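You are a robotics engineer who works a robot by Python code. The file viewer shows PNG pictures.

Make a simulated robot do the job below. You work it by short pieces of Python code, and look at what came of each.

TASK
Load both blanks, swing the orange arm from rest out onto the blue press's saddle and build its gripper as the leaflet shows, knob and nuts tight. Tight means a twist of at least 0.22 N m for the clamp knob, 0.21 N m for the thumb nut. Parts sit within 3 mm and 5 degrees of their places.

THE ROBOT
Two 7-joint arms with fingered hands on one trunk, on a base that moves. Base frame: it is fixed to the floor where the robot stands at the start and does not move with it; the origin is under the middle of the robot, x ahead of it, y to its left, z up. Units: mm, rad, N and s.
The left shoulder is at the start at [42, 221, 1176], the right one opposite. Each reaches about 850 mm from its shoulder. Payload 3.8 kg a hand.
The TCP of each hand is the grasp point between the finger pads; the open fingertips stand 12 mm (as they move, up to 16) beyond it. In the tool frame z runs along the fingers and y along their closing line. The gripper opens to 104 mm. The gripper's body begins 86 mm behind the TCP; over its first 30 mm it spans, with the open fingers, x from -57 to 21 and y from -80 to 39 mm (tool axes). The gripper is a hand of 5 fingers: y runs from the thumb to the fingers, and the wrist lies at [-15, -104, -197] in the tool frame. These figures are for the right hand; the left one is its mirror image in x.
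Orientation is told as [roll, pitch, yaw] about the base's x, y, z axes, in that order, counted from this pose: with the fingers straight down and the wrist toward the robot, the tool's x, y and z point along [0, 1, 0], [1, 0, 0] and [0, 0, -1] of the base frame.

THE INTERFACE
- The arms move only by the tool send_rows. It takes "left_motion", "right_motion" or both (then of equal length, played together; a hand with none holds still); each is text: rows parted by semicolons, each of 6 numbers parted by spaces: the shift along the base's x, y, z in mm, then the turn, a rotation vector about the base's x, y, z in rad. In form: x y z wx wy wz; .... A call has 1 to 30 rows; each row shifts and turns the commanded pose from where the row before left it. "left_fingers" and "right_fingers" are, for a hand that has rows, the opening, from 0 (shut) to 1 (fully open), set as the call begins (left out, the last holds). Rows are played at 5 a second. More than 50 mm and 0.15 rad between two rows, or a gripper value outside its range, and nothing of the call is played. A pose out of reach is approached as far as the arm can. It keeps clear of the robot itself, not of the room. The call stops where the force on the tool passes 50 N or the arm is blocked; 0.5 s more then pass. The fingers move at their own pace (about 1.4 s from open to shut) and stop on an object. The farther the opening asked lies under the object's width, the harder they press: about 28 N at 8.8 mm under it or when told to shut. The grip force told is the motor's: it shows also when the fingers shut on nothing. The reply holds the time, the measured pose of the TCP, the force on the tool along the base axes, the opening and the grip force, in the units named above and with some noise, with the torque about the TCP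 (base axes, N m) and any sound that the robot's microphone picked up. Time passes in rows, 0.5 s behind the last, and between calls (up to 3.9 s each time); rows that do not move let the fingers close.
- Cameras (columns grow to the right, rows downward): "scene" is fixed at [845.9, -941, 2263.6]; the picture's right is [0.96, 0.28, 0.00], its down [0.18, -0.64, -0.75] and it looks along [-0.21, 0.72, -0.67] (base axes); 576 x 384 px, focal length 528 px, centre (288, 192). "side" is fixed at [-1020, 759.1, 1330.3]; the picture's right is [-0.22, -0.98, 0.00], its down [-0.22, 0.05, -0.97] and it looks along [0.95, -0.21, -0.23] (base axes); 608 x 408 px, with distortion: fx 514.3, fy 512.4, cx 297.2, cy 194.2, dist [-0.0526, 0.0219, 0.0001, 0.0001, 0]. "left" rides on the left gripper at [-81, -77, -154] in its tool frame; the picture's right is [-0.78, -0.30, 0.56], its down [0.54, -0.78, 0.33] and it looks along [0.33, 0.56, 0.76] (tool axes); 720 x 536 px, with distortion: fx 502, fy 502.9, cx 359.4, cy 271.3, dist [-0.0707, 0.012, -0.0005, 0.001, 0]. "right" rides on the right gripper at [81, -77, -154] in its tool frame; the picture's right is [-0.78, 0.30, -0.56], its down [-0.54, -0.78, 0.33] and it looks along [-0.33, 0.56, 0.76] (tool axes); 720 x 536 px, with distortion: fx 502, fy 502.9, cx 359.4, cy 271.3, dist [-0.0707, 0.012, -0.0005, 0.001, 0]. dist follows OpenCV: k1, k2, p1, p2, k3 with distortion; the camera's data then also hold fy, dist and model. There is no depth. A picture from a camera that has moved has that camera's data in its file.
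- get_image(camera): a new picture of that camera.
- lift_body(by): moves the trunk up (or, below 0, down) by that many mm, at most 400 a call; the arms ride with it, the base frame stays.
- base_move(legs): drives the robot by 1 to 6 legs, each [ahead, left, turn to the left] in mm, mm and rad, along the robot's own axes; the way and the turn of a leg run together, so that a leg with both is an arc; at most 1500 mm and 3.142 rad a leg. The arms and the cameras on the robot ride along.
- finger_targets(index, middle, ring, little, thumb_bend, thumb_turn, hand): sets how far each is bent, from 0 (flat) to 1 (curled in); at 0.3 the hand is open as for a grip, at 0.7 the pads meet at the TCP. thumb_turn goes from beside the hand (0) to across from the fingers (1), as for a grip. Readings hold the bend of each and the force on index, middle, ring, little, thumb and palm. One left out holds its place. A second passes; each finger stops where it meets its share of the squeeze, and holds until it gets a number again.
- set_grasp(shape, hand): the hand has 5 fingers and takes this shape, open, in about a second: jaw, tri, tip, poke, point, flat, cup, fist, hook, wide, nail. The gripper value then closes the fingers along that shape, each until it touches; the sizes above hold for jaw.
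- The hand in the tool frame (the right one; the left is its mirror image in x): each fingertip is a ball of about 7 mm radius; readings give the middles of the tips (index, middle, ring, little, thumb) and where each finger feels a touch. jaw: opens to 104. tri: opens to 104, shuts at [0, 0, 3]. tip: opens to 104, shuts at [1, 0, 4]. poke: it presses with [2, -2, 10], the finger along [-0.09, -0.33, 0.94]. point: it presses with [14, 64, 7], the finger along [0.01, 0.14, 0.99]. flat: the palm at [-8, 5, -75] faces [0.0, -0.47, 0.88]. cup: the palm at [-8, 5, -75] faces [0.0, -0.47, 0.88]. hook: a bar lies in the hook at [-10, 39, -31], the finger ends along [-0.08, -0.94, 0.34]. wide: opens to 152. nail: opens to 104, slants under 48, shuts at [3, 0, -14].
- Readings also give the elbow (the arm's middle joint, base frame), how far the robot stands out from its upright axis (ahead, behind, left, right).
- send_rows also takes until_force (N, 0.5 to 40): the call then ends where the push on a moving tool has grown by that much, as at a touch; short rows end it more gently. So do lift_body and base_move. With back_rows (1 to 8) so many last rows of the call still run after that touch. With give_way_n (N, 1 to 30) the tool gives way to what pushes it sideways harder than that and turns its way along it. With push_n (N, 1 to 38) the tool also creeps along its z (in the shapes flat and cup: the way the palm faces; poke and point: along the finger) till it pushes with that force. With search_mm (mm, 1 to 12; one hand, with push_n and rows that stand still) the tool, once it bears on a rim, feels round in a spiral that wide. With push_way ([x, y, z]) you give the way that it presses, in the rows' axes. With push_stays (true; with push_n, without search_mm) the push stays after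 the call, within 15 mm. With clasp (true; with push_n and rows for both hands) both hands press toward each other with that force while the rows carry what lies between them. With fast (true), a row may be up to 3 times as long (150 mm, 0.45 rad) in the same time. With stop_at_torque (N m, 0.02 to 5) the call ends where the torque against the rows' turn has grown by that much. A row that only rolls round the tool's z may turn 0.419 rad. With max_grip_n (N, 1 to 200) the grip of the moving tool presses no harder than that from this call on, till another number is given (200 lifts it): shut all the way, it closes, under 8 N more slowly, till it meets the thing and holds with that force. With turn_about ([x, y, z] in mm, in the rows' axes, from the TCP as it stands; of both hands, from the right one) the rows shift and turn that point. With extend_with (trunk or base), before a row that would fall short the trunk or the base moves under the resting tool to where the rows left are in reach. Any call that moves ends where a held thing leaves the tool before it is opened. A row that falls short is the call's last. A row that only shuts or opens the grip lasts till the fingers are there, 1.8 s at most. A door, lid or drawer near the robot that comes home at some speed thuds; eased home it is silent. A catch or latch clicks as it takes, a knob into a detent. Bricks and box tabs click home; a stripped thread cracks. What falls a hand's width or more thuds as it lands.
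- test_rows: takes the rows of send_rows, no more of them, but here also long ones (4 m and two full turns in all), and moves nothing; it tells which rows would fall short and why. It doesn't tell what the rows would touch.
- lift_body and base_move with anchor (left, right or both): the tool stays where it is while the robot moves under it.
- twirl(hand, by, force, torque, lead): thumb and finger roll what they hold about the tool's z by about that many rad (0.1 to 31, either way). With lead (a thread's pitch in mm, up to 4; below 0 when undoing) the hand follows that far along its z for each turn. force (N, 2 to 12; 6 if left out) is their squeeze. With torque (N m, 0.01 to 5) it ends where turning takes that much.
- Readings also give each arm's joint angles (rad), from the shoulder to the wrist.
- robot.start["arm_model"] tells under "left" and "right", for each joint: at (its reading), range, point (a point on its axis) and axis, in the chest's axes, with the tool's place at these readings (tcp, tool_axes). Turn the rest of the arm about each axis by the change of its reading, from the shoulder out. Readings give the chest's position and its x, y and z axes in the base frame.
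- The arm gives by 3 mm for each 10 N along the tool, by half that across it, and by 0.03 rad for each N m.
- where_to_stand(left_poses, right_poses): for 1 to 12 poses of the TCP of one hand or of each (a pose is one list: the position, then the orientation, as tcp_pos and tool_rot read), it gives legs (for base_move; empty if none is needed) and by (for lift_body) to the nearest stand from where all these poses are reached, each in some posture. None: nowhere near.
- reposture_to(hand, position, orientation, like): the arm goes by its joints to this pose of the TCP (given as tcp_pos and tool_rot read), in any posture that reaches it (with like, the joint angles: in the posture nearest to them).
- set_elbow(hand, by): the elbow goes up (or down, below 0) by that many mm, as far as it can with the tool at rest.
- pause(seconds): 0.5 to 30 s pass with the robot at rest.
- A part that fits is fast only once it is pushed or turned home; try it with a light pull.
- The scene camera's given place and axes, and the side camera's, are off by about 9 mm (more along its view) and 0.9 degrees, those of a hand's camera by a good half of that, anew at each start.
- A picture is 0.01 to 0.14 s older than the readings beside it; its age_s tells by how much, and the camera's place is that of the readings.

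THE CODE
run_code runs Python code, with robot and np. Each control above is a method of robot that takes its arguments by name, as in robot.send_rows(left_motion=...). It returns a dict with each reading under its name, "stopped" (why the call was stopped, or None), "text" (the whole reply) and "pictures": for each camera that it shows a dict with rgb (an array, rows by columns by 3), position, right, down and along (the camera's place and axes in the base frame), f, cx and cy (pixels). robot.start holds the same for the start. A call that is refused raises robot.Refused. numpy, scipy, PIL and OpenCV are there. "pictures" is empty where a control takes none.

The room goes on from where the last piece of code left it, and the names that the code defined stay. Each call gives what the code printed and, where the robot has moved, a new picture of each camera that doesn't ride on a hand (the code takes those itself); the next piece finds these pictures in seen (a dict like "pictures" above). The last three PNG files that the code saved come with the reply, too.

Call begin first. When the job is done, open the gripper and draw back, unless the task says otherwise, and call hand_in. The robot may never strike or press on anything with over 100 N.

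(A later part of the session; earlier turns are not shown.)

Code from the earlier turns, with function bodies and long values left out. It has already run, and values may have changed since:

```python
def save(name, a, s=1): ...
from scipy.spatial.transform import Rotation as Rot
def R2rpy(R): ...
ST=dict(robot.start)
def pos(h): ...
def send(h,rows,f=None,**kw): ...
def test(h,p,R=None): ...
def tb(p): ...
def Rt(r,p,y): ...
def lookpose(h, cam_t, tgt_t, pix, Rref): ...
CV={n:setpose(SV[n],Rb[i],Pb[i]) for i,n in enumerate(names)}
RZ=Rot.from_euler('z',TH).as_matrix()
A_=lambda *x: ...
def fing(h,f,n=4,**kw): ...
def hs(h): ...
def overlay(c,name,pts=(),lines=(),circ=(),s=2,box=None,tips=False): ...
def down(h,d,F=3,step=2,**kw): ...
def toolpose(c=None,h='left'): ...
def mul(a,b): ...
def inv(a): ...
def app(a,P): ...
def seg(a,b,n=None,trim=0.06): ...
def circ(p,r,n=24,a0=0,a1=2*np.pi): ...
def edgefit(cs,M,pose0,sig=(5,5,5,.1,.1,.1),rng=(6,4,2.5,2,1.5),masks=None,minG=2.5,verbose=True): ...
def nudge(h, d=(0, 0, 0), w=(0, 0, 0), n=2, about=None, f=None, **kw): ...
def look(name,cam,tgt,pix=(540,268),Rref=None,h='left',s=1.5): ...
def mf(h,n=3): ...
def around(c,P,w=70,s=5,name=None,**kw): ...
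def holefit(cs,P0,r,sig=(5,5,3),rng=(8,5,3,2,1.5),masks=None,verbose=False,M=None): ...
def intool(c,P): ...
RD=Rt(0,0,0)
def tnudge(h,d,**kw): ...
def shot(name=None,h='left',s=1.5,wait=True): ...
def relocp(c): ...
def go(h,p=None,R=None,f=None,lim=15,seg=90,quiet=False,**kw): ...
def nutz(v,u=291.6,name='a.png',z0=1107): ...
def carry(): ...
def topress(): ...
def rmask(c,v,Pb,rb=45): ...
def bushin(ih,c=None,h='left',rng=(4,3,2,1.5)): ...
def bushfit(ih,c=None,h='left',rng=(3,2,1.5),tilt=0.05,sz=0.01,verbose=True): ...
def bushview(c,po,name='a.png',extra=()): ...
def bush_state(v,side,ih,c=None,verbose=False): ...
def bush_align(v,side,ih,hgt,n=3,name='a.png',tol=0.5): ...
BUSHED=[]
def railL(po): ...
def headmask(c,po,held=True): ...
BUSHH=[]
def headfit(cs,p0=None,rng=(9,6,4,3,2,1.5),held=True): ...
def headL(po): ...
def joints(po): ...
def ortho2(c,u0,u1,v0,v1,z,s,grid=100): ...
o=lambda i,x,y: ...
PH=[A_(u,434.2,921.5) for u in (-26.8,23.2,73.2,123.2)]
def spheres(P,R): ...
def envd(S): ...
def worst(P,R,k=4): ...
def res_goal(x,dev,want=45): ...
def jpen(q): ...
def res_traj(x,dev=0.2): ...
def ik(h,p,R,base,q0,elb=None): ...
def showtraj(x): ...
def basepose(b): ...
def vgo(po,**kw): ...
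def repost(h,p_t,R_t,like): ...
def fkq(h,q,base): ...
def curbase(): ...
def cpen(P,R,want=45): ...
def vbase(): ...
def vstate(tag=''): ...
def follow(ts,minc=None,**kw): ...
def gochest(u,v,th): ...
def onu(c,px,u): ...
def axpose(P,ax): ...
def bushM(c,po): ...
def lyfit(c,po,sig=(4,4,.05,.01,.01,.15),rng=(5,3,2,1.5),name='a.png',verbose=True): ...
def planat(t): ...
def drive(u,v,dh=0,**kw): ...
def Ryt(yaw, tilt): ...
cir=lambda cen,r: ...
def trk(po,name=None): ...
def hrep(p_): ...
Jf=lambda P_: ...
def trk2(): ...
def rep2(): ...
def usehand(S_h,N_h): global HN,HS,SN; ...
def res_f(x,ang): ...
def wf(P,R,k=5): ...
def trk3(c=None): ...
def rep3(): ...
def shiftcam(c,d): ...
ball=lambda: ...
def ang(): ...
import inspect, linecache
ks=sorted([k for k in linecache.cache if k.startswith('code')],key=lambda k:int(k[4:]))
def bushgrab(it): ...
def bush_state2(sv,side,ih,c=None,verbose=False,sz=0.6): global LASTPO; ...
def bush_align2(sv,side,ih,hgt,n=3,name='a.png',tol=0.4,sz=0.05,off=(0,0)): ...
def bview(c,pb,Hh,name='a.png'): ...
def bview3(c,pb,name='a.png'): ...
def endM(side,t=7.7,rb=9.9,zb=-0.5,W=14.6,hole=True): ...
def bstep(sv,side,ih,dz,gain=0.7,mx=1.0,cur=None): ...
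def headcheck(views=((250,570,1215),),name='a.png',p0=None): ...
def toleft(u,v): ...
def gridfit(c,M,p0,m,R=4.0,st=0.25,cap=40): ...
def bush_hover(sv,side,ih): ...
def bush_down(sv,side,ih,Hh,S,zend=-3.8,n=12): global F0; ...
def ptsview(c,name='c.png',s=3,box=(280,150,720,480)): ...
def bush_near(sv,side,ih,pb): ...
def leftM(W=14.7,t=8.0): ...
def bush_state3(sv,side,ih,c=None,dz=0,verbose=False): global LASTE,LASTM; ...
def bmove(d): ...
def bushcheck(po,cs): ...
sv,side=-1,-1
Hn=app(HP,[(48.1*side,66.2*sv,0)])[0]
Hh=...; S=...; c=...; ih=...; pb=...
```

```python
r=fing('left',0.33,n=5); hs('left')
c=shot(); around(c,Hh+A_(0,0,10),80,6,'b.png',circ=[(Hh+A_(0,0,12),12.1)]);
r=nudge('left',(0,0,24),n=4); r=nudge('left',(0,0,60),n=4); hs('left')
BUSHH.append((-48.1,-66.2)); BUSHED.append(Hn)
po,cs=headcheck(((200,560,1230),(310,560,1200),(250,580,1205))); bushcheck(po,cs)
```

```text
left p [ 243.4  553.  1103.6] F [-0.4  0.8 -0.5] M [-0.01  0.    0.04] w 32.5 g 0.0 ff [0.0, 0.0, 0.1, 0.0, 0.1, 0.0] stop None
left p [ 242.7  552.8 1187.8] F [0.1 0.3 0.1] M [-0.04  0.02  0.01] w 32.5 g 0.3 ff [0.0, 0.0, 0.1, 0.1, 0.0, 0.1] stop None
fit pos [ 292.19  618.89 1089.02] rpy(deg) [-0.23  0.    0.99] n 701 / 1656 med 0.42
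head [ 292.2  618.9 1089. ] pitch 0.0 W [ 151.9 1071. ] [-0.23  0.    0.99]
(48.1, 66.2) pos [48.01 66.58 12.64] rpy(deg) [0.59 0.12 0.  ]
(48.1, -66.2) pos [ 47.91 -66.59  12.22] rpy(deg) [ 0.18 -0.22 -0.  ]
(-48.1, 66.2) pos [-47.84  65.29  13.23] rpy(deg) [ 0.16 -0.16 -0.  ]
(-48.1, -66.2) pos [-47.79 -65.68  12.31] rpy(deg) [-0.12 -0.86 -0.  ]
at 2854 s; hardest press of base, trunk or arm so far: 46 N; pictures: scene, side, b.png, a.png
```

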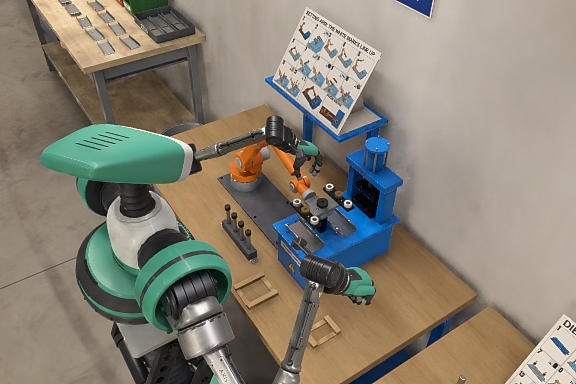

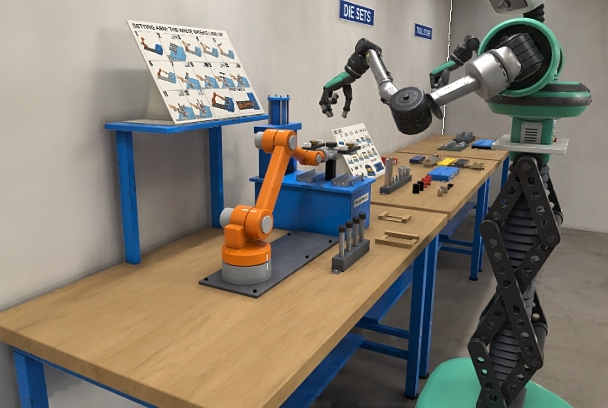

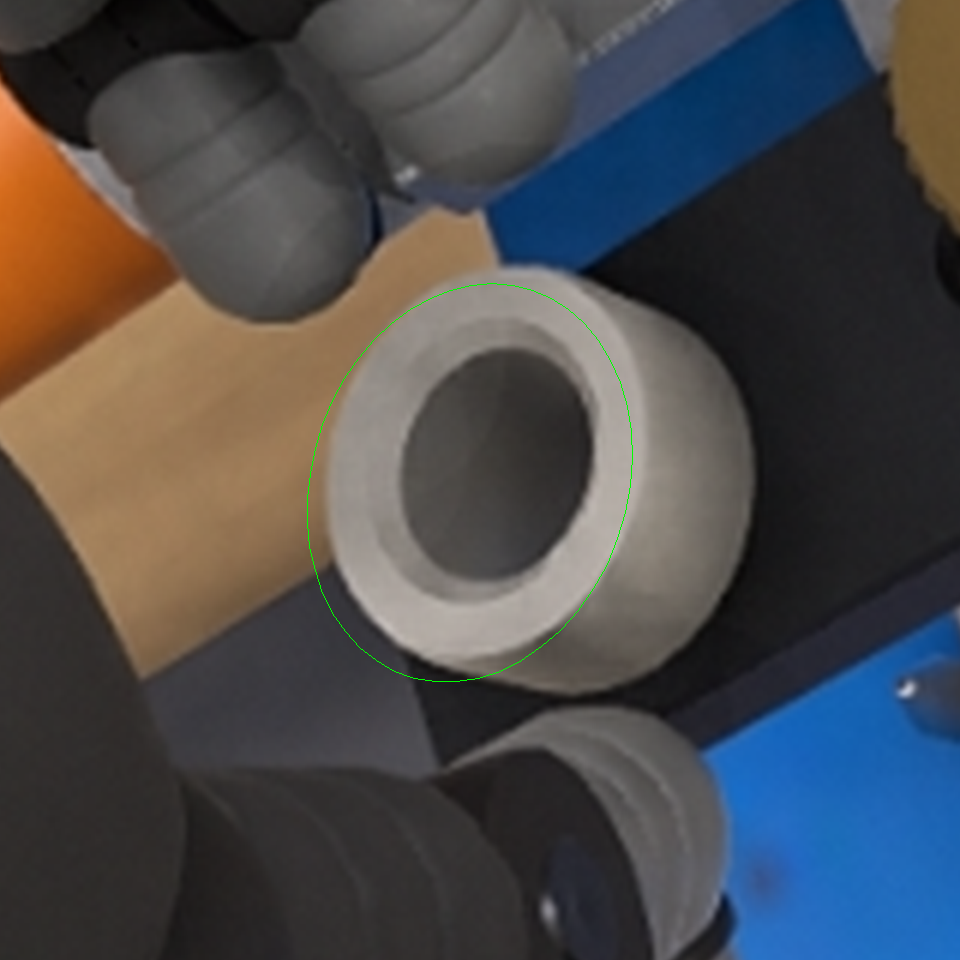

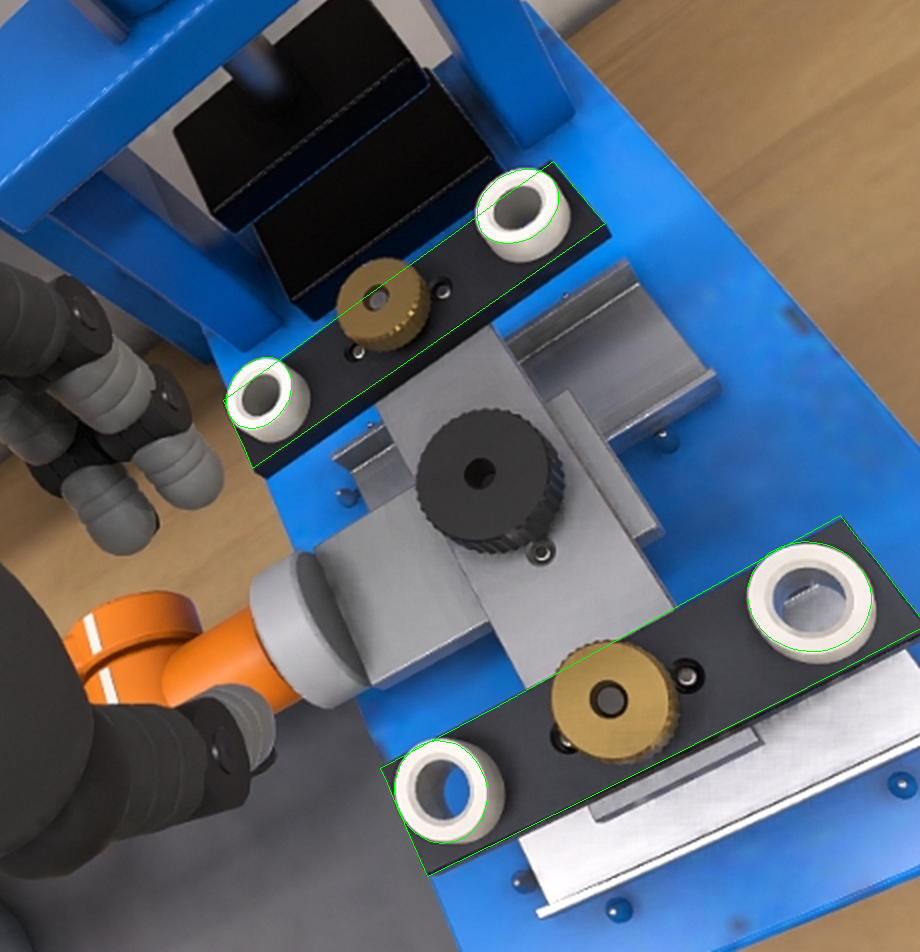

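```python
HP=po
BW=[app(HP,[p])[0] for p in [(48.0,66.55,12.4),(47.9,-66.55,12.3),(-47.85,65.4,12.5),(-47.8,-65.7,12.3)]]; print(np.round(BW,1)); print(PH)
fing('left',0.45)
go('left',(150,450,1200),RD,step=25,quiet=True); go('left',(60,440,1000),RD,step=25)
c=shot(); overlay(c,'a.png',s=2,circ=[(A_(*p),9.6) for p in PH]); CV['pl']=c
```

```text
[[ 339.   686.3 1101.2]
 [ 341.2  553.2 1101.6]
 [ 243.2  683.5 1101.3]
 [ 245.5  552.4 1101.6]]
[array([-26.8, 434.2, 921.5]), array([ 23.2, 434.2, 921.5]), array([ 73.2, 434.2, 921.5]), array([123.2, 434.2, 921.5])]
left at [ 60.8 438.7 999. ] err 1.8 0.005 clear (148, 'wrist-orange2') elb [-119.   56. 1257.] q [-0.157, 1.194, -0.262, 2.122, 0.583, -0.923, 0.787]
at 2862 s; hardest press of base, trunk or arm so far: 46 N; pictures: scene, side, a.png
```

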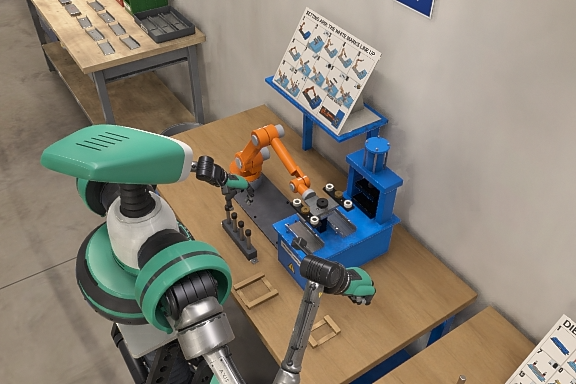

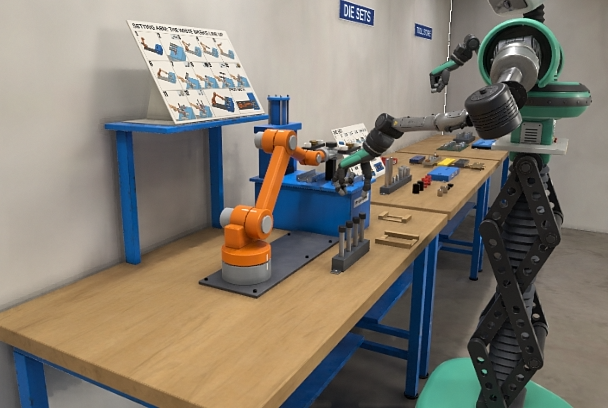

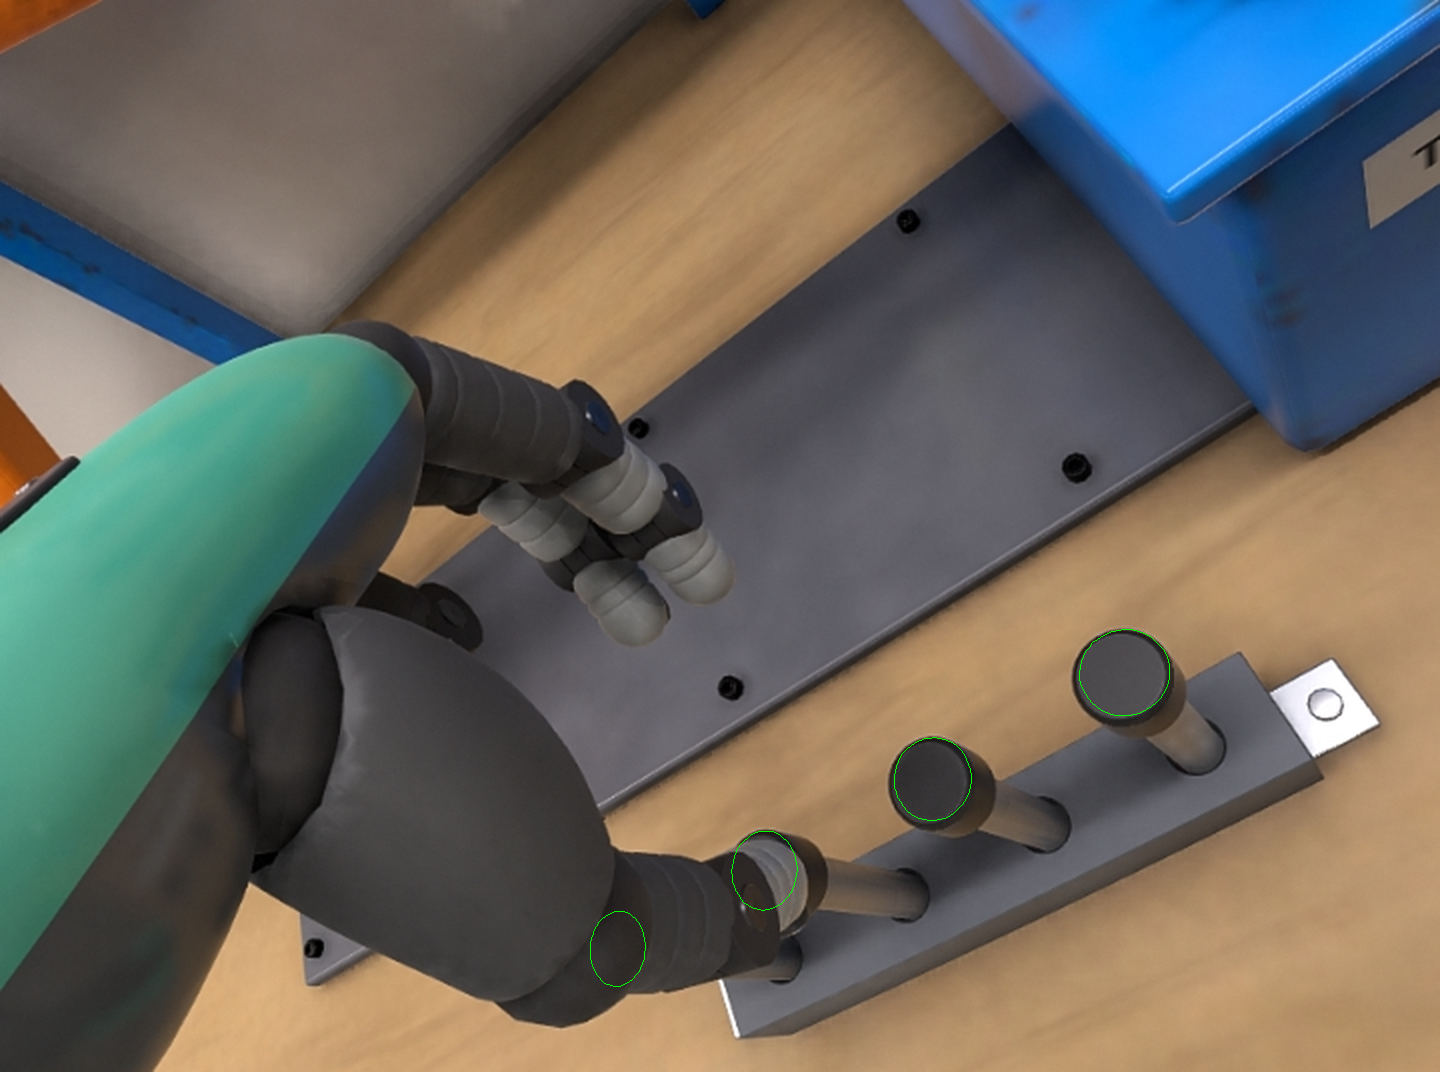

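```python
def sil(c,po,r,z0,z1,n):
    cam=app(inv(po),[tb(c['position'])])[0]; a=np.arctan2(cam[1],cam[0]); d=np.arccos(r/np.hypot(cam[0],cam[1]))
    return np.vstack([seg((r*np.cos(a+s*d),r*np.sin(a+s*d),z0),(r*np.cos(a+s*d),r*np.sin(a+s*d),z1),n,trim=0) for s in (-1,1)]),a
def plM(c,po,zs=(-30,-80),rs=6.8):
    s1,a=sil(c,po,rs,zs[0],zs[1],20); s2,a=sil(c,po,11,-2,-12,4)
    return np.vstack([circ((0,0,0),9.6,28),s1,s2,circ((0,0,-1.3),11,12,a+np.pi-1.2,a+np.pi+1.2),circ((0,0,-12.8),11,12,a-1.2,a+1.2)])
def plL(c,po,L=121,rs=6.8):
    t=np.linspace(0,2*np.pi,33); s1,a=sil(c,po,rs,-14,-L,2)
    return [app(po,np.c_[r*np.cos(t),r*np.sin(t),0*t+z]) for r,z in ((9.6,0),(11,-1.3),(11,-12.8),(rs,-L))]+[app(po,s1[:2,:3]),app(po,s1[2:,:3])]
Pp=A_(*PH[3])
go('left',Pp+A_(0,0,30),RD,step=15); c=shot()
P2=holefit([CV['pl'],c],Pp,9.6,sig=(5,5,5),rng=(4,3,2,1.5),verbose=True)
po=(np.eye(3),P2)
po=edgefit([c],plM(c,po),po,sig=(3,3,.01,.05,.05,1e-4),rng=(4,3,2,1.5),minG=1.5)
g=lambda im:(255*(im/255.)**0.6).astype(np.uint8)
save('a.png',g(np.vstack([overlay(c,None,s=6,box=(340,310,540,430)),overlay(c,None,s=6,box=(340,310,540,430),lines=plL(c,po,88))])))
```

```text
left at [121.5 434.1 952.4] err 1.9 0.010 clear (151, 'wrist-box0') elb [ -77.   62. 1190.] q [-0.061, 0.935, -0.447, 2.082, 0.314, -1.028, 0.813]
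fit pos [122.57 434.38 922.5 ] rpy(deg) [ 0.  0. -0.] n 60 / 64 med 0.36
fit pos [122.79 434.18 922.5 ] rpy(deg) [-1.41 -1.61  0.02] n 92 / 100 med 0.28
at 2864 s; hardest press of base, trunk or arm so far: 46 N; pictures: scene, side, a.png
```

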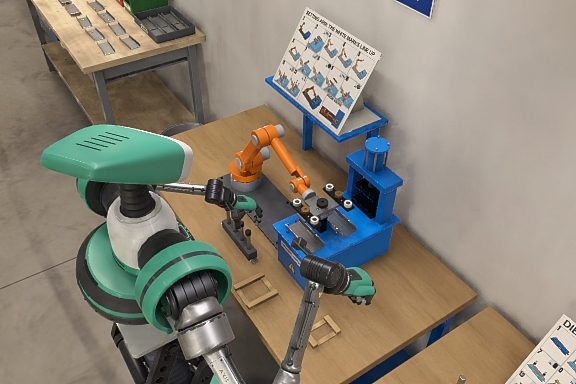

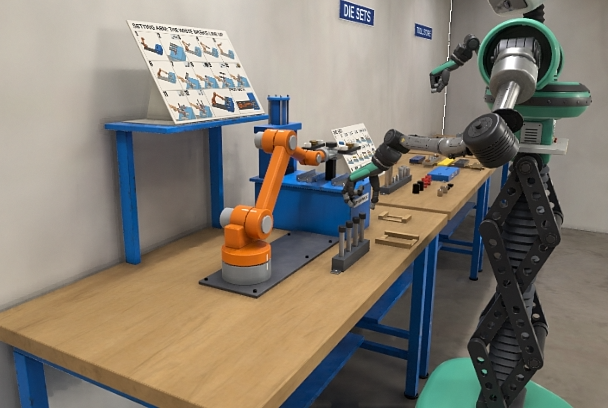

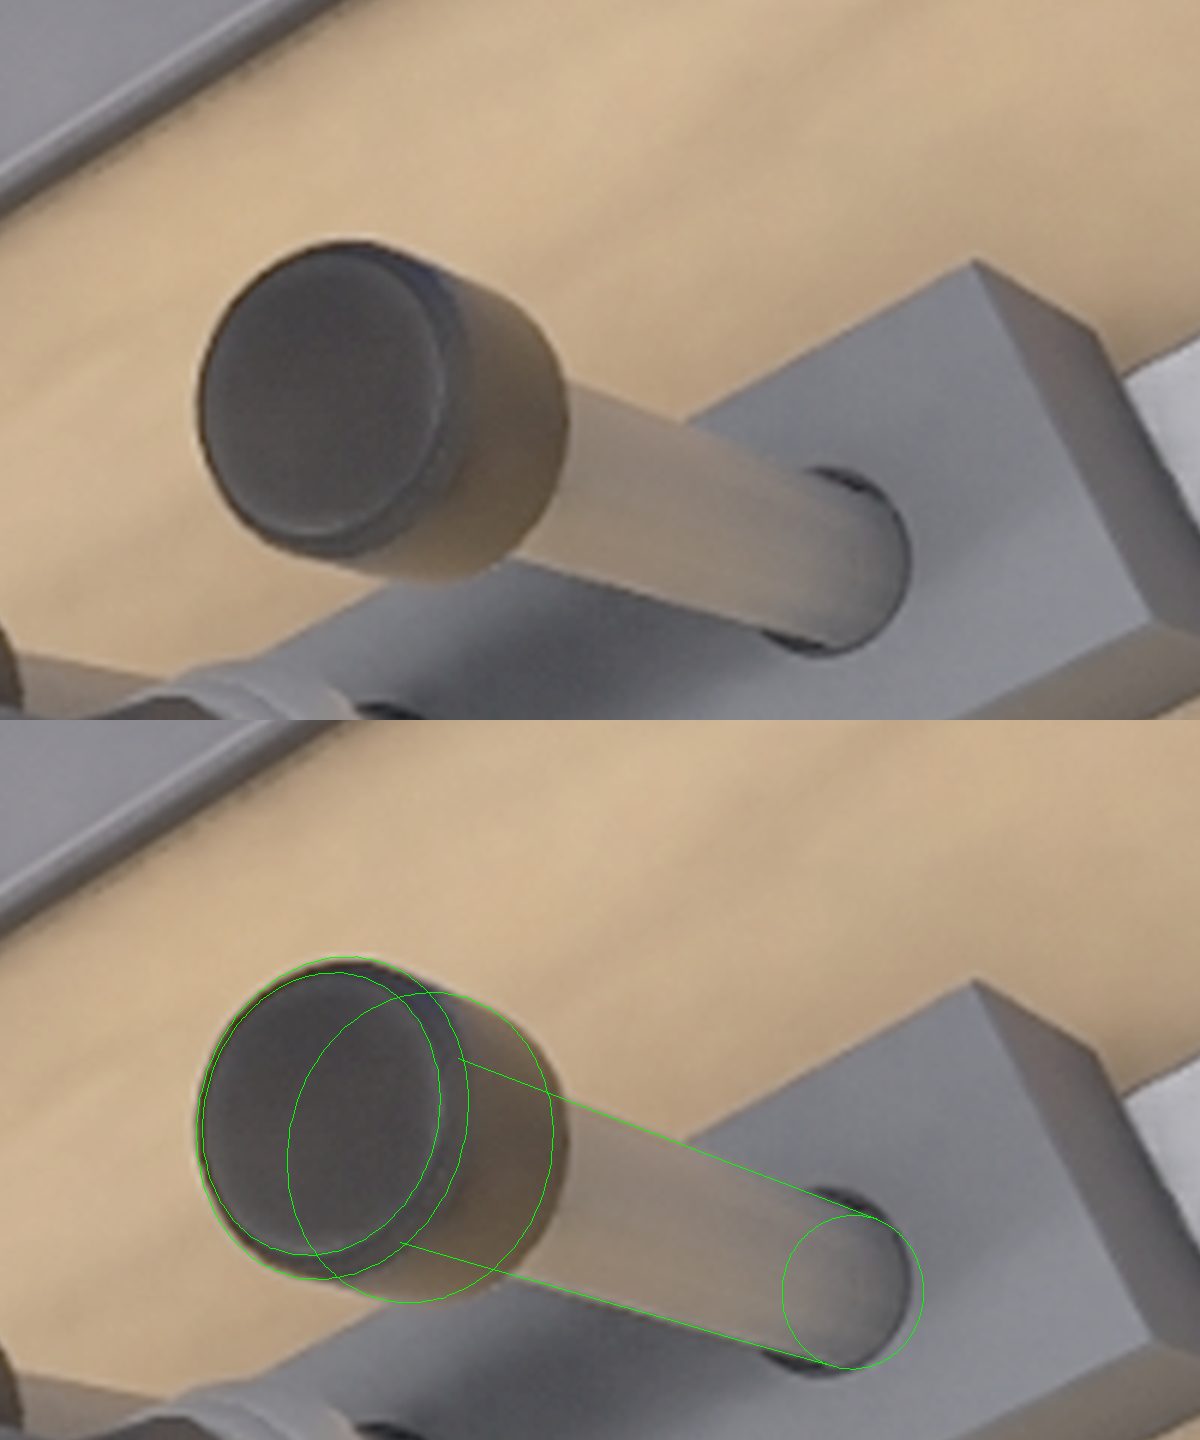

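```python
def plM(c,po,zs=(-45,-80),rs=6.9):
    s1,a=sil(c,po,rs,zs[0],zs[1],20); s2,a=sil(c,po,10.9,-2,-14,4)
    return np.vstack([circ((0,0,0),9.6,28),s1,s2,circ((0,0,-1.3),10.9,12,a+np.pi-1.2,a+np.pi+1.2),circ((0,0,-15),10.9,12,a-1.2,a+1.2)])
def pltop(c,P):
    po=(np.eye(3),np.array(P,float)); a=sil(c,po,7,0,-1,2)[1]
    M=np.vstack([circ((0,0,0),9.6,28),circ((0,0,-1.3),10.9,16,a+np.pi-1.3,a+np.pi+1.3),circ((0,0,-15),10.9,12,a-1.0,a+1.2)])
    m=np.full((536,720),255,np.uint8); p0=gridfit(c,M,po,m,R=4)
    return edgefit([c],M,p0,sig=(1,1,.01,1e-4,1e-4,1e-4),rng=(1.5,1.5),minG=1.5,verbose=False)[1]
def plapproach(Pp,zt=-4.0):
    go('left',Pp+A_(0,0,22),RD,step=12,quiet=True); c=shot(); Pp=pltop(c,Pp); e=Pp-tb(c['tcp']); print(Pp.round(1),e.round(1))
    nudge('left',(e[0],e[1]-0.5,0),n=1)
    r=down('left',-e[2]-zt,F=2,step=2); assert not r['stopped']
    for i in range(3):
        c=shot(); Pp=pltop(c,Pp); it=intool(c,Pp); print(Pp.round(1),'in tool',it.round(1)); d=it-A_(-0.1,0.4,zt)
        if (np.linalg.norm(d[:2])<0.7 and abs(d[2])<1) or i==2: break
        tnudge('left',d*0.8)
    save('a.png',g(overlay(c,None,s=5,box=(280,260,540,450),lines=plL(c,(np.eye(3),Pp),88))))
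    return Pp,it
Pp,it=plapproach(A_(122.7,434.3,922.0))
```

```text
[122.3 434.9 922. ] [ -0.9  -0.  -21.9]
left p [121.9 434.9 918.2] F [-0.8  0.4 -0.4] M [-0.   -0.01 -0.01] w 45.3 g 0.1 ff [0.0, 0.0, 0.0, 0.0, 0.0, 0.0] stop None
[122.3 433.8 922. ] in tool [-0.4 -0.5 -4.5]
[122.4 434.7 922. ] in tool [ 0.1  1.  -4.6]
at 2870 s; hardest press of base, trunk or arm so far: 46 N; pictures: scene, side, a.png
```

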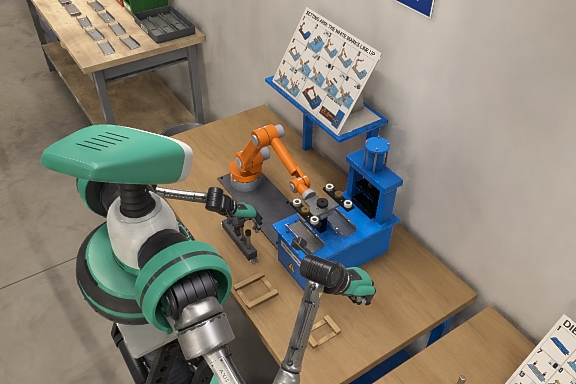

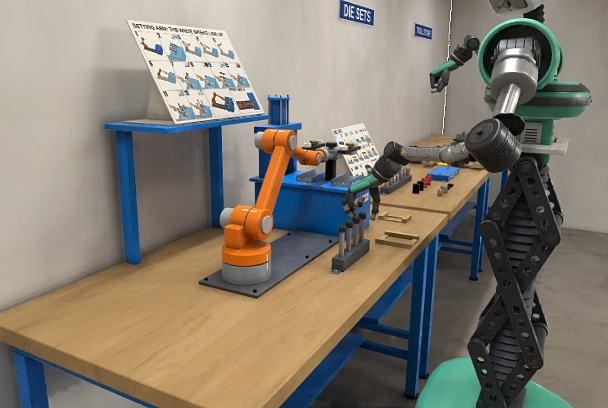

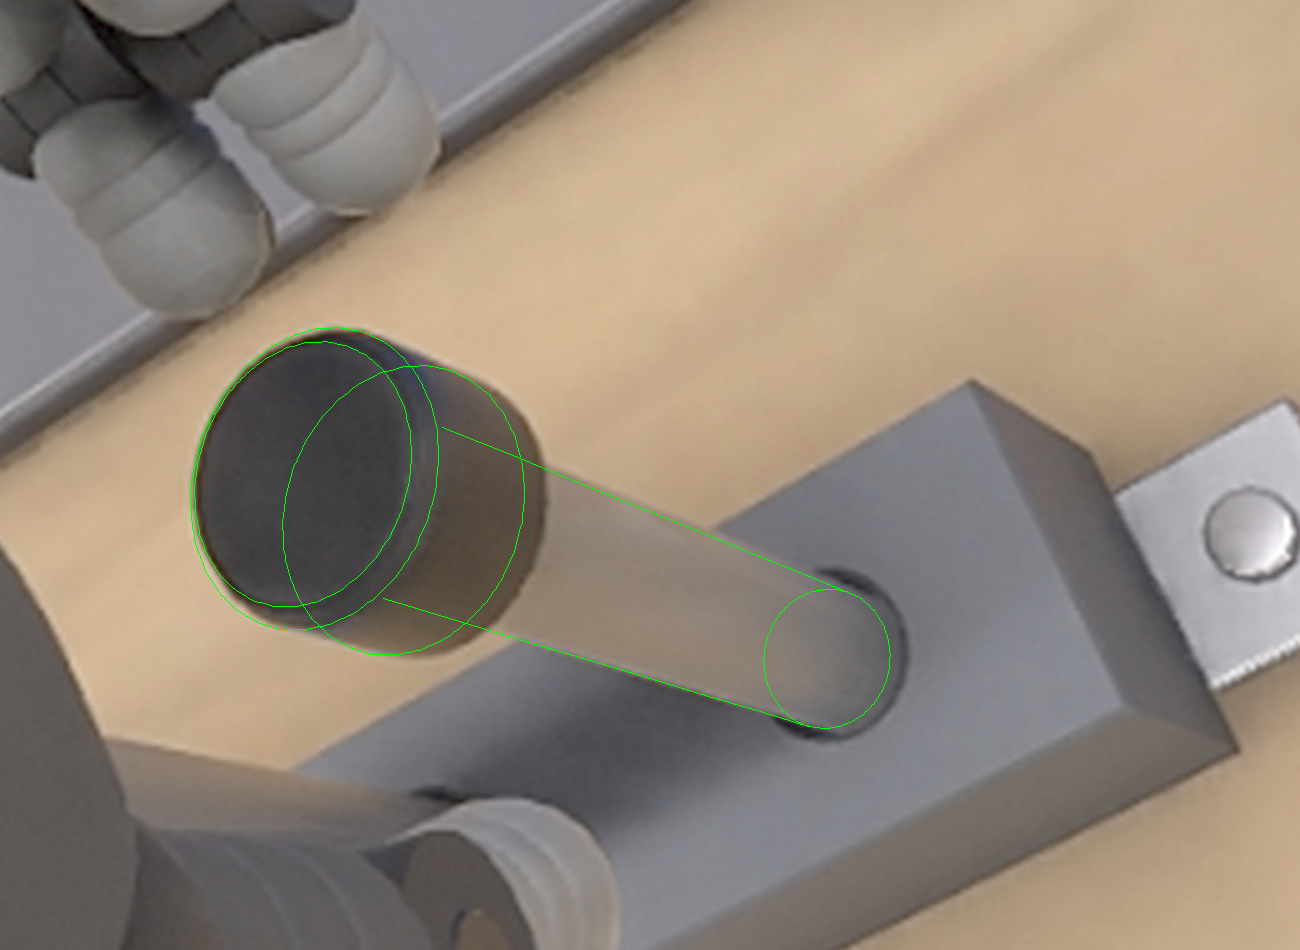

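```python
def plgrab(N=5):
    global FW0
    FW0=mf('left',6)
    fing('left',0.0,n=10,max_grip_n=N); hs('left'); print(ST['left_fingertips'],ST['left_touch'])
    for dz in (6,10,10,10,10):
        r=send('left',[np.r_[0,0,dz/4,0,0,0]]*4+[np.zeros(6)]*3); F_=tb(ST['left_mean force'])-FW0; print(tb(pos('left')).round(1),F_.round(1),ST['left_finger forces'],ST['left_width'],r['stopped'])
        assert not r['stopped'] and np.linalg.norm(F_)<4
plgrab()
c=shot(); save('a.png',g(overlay(c,None,s=5,box=(280,260,560,450))))
```

```text
left p [123.3 434.3 917.3] F [-0.  -0.3  0.4] M [0.   0.01 0.01] w 14.3 g 4.5 ff [2.4, 2.0, 0.0, 0.1, 4.5, 0.0] stop None
[[-8.7, 14.7, 3.8], [8.9, 15.2, 4.3], [25.3, -5.0, -62.7], [36.5, -6.9, -67.8], [0.1, -14.9, 2.8]] [[-5.6, 9.8, 3.9], [6.2, 11.3, 4.3], None, None, [-0.9, -8.6, 3.2]]
[122.2 433.  924. ] [ 0.2 -0.2 -0.8] [3.2, 1.8, 0.0, 0.1, 5.1, 0.0] 13.9 None
[121.9 433.7 934. ] [ 0.4 -0.2 -0.7] [3.2, 1.9, 0.0, 0.1, 5.1, 0.0] 13.8 None
[122.2 433.8 945.1] [ 0.1 -0.3 -0.8] [3.0, 2.1, 0.0, 0.0, 4.7, 0.1] 14.1 None
[121.8 434.4 954.4] [ 0.2 -0.2 -1.1] [3.1, 2.2, 0.0, 0.1, 4.7, 0.1] 14.1 None
[121.3 432.8 965.2] [-0.2 -0.1 -1.2] [2.8, 2.6, 0.0, 0.0, 5.0, 0.1] 14.0 None
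at 2882 s; hardest press of base, trunk or arm so far: 46 N; pictures: scene, side, a.png
```

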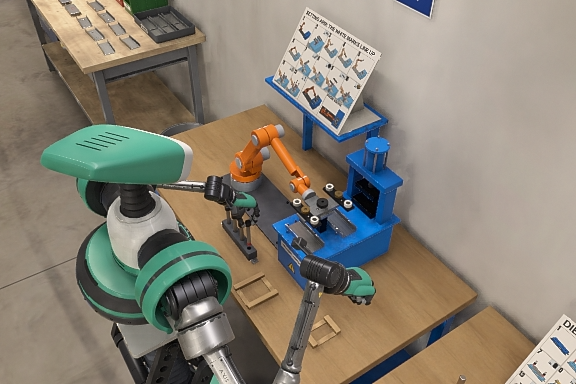

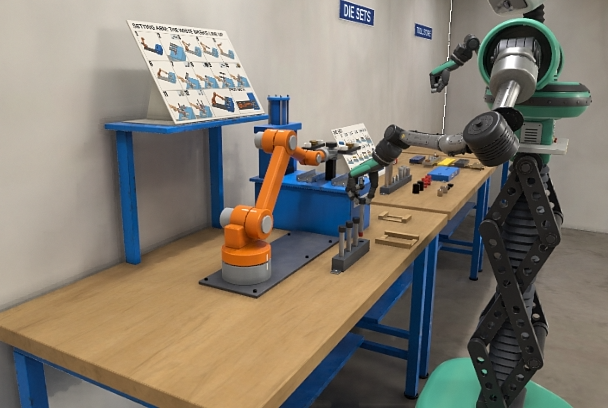

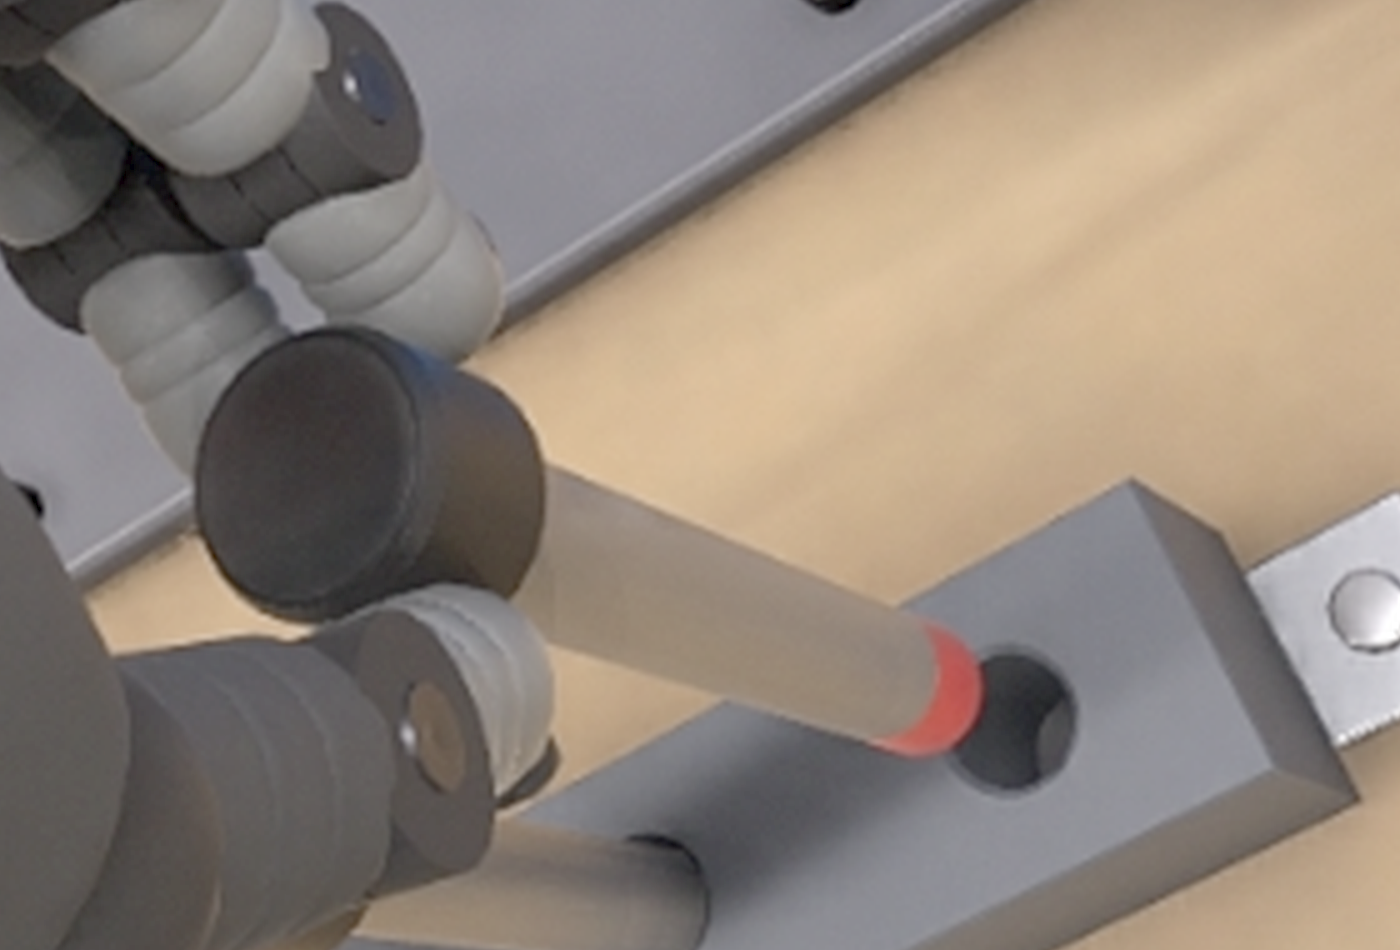

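```python
Hr=holefit([c],A_(122.7,434.3,833.5),8.5,sig=(3,3,.01),rng=(3,2,1.5),verbose=True)
def plM2(c,po,L,tip=True,zs=None):
    s1,a=sil(c,po,6.9,*(zs or (-45,-L+2)),24); s2,a=sil(c,po,10.9,-2,-15,4)
    M=[circ((0,0,0),9.6,20),s1,circ((0,0,-1.3),10.9,16,a+np.pi-1.3,a+np.pi+1.3),circ((0,0,-16),10.9,12,a-0.3,a+1.2)]
    if tip: M+=[circ((0,0,-L),6.8,20,a-1.2,a+1.2)]
    return np.vstack(M)
P0=app(toolpose(c),[A_(0,1,-4.6)])[0]
for L in (112,115,118,121):
    po=(np.eye(3),P0); po=edgefit([c],plM2(c,po,L),po,sig=(3,3,.01,.05,.05,1e-4),rng=(6,4,3,2,1.5),minG=1.5); print(L,app(po,[(0,0,-L)])[0].round(1))
ims=[overlay(c,None,s=10,box=(440,365,520,435),circ=[(Hr,8.5),(Hr-A_(0,0,d),7.5)]) for d in (25,30)]
save('a.png',g(np.hstack(ims)))
```

```text
fit pos [121.78 434.65 833.5 ] rpy(deg) [0. 0. 0.] n 26 / 32 med 0.28
fit pos [122.19 435.07 969.1 ] rpy(deg) [-0.09  0.23 -0.  ] n 115 / 116 med 0.22
112 [121.7 434.9 857.1]
fit pos [122.3  434.96 969.1 ] rpy(deg) [0.39 0.74 0.  ] n 115 / 116 med 0.23
115 [120.8 435.8 854.1]
fit pos [122.38 434.87 969.1 ] rpy(deg) [0.86 1.18 0.01] n 114 / 116 med 0.24
118 [120.  436.6 851.1]
fit pos [122.2  434.98 969.1 ] rpy(deg) [0.02 0.28 0.  ] n 97 / 116 med 0.25
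121 [121.6 435.  848.1]
at 2882 s; hardest press of base, trunk or arm so far: 46 N; pictures: a.png
```

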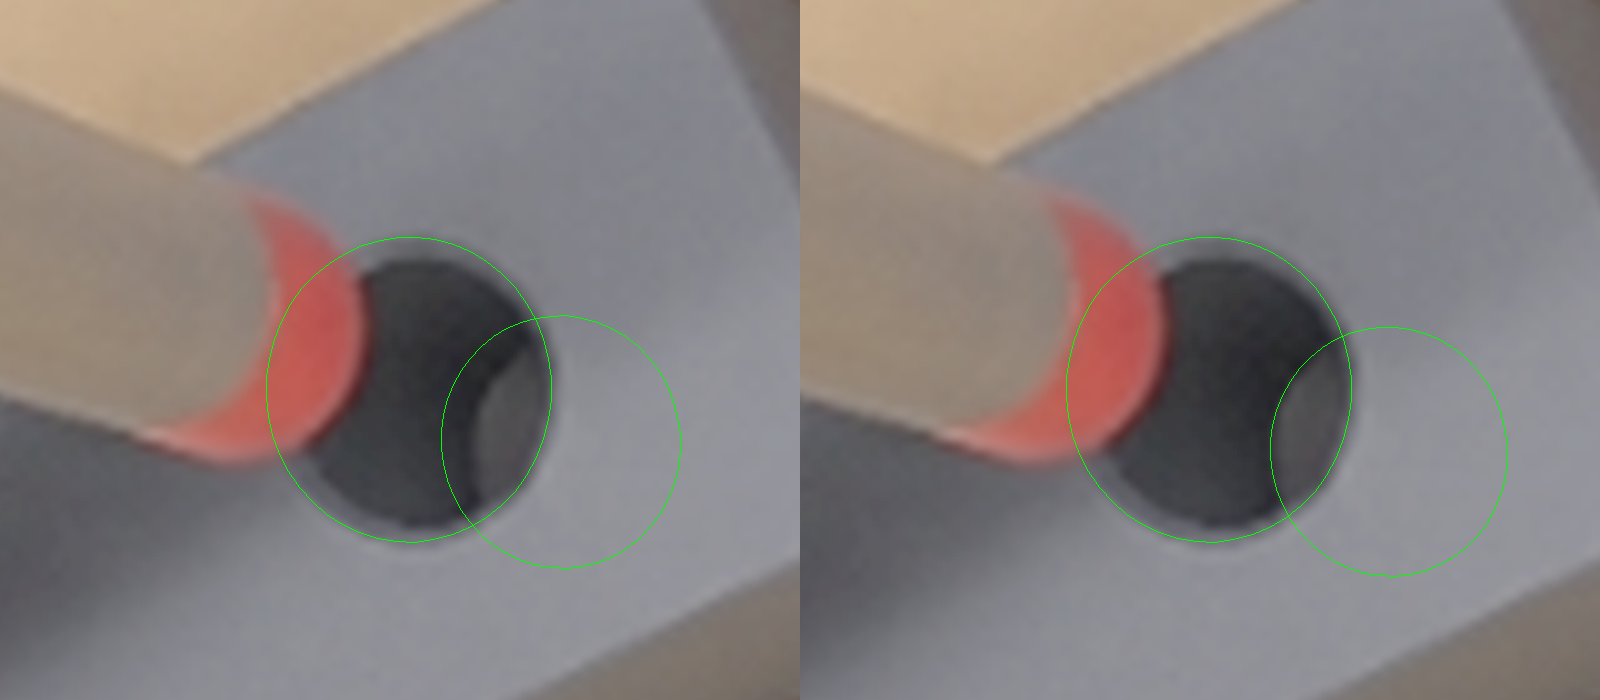

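```python
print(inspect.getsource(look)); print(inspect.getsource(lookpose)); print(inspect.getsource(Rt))
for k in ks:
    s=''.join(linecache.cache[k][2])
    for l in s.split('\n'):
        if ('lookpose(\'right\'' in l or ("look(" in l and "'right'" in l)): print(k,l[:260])
for n in ('rl','rlow','rf'): c_=CV[n]; print(n,tb(c_['position']).round(),tb(c_['along']).round(2),tb(c_['tcp']).round())
print(np.round(ST['right_joint angles'],2))
```

```text
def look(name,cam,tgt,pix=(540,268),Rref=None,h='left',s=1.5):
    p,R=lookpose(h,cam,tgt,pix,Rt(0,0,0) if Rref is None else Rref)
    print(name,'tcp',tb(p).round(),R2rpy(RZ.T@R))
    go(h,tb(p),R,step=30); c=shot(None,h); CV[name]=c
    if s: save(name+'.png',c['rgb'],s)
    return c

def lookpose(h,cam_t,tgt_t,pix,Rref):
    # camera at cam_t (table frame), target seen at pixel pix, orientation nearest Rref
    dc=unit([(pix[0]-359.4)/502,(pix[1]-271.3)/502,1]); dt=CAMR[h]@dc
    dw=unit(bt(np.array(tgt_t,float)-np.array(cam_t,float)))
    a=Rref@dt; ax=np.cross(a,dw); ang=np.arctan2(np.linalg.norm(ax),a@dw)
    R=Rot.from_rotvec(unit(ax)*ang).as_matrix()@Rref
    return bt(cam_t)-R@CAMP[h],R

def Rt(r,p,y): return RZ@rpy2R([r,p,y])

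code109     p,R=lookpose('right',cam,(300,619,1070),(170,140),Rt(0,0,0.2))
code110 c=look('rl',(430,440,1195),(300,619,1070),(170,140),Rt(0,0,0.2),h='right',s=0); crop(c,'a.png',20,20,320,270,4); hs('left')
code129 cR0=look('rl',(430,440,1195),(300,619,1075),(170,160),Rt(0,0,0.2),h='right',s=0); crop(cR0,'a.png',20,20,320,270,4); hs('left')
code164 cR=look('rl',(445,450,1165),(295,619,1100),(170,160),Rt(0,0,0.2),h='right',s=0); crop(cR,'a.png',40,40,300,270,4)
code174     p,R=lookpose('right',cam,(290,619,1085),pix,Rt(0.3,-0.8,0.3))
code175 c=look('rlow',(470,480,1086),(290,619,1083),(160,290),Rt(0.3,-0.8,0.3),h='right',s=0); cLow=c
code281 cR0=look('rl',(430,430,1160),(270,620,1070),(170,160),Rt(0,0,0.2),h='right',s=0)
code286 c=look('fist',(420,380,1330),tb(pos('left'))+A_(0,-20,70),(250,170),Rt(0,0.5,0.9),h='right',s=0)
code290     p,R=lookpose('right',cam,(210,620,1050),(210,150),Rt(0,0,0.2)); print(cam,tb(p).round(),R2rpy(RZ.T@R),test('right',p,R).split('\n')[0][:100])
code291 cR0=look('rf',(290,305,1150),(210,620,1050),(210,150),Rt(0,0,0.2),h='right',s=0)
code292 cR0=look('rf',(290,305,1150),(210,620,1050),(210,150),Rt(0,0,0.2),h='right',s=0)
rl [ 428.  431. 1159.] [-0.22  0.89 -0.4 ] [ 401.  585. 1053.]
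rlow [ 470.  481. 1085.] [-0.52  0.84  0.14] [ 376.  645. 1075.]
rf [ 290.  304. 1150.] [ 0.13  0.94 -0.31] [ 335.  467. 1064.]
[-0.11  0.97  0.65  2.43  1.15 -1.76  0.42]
at 2882 s; hardest press of base, trunk or arm so far: 46 N; pictures: none, as the robot has not moved
```

```python
PLL=117.0
def plfit(ihp,c=None,L=None,rng=(5,3,2,1.5),verbose=False,tip=True,zs=None,masks=None):
    c=shot() if c is None else c; L=PLL if L is None else L
    po=mul(toolpose(c),ihp); R_=po[0]; z=R_[:,2]; po=(Rot.from_rotvec(np.cross([0,0,1],z)).as_matrix(),po[1])
    po=edgefit([c],plM2(c,po,L,tip,zs),po,sig=(3,3,.01,.05,.05,1e-4),rng=rng,minG=1.5,verbose=verbose,masks=masks)
    return mul(inv(toolpose(c)),po),po,c
def plL(c,po,L=None,rs=6.8):
    L=PLL if L is None else L
    t=np.linspace(0,2*np.pi,33); s1,a=sil(c,po,rs,-16,-L,2)
    return [app(po,np.c_[r*np.cos(t),r*np.sin(t),0*t+z]) for r,z in ((9.6,0),(10.9,-16),(rs,-L))]+[app(po,s1[:2,:3]),app(po,s1[2:,:3])]
ihp=mul(inv(toolpose(c)),(Rot.from_euler('xy',np.radians([0.7,1.0])).as_matrix(),A_(122.3,434.9,969.1)))
go('left',(122,430,1100),RD,step=20,quiet=True); go('left',(160,440,1260),RD,step=20,quiet=True)
ihp,pp,c=plfit(ihp,verbose=True); print(ihp[1].round(1))
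b=BW[0]
go('left',(b[0],600,1262),RD,step=20); go('left',(b[0],b[1],b[2]+113+27),RD,step=15)
ihp,pp,c=plfit(ihp,verbose=True); print(ihp[1].round(1),(app(pp,[(0,0,-PLL)])[0]-b).round(1))
save('a.png',g(overlay(c,None,s=5,box=(280,260,580,470),lines=plL(c,pp),circ=[(b,12.1)])))
for cam in ((490,430,1200),(510,450,1190)):
    p,R=lookpose('right',cam,(339,686,1150),(150,170),Rt(0,0,0.2)); print(cam,tb(p).round(),R2rpy(RZ.T@R),test('right',p,R).split('\n')[0][:100])
```

```text
fit pos [ 159.76  440.61 1267.3 ] rpy(deg) [0.69 0.71 0.01] n 114 / 116 med 0.32
[ 0.1  1.6 -4.6]
left at [ 339.1  599.  1263.3] err 1.7 0.006 clear (222, 'elbow-orange2') elb [  91.  325. 1305.] q [1.25, 0.281, -0.895, 1.531, 0.63, -1.721, 0.84]
left at [ 340.2  686.  1241.5] err 1.3 0.009 clear (166, 'wrist-box2') elb [ 134.  334. 1325.] q [1.347, 0.138, -0.927, 1.063, 0.62, -1.459, 0.675]
fit pos [ 340.83  687.03 1246.14] rpy(deg) [0.78 0.8  0.  ] n 116 / 116 med 0.25
[-0.1  1.6 -4.6] [ 0.1  2.3 28. ]
(490, 430, 1200) [ 488.  608. 1133.] [ 0.315 -0.787  0.176] every row is in reach
(510, 450, 1190) [ 489.  627. 1123.] [ 0.402 -0.794  0.2  ] every row is in reach
at 2895 s; hardest press of base, trunk or arm so far: 46 N; pictures: scene, side, a.png
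```

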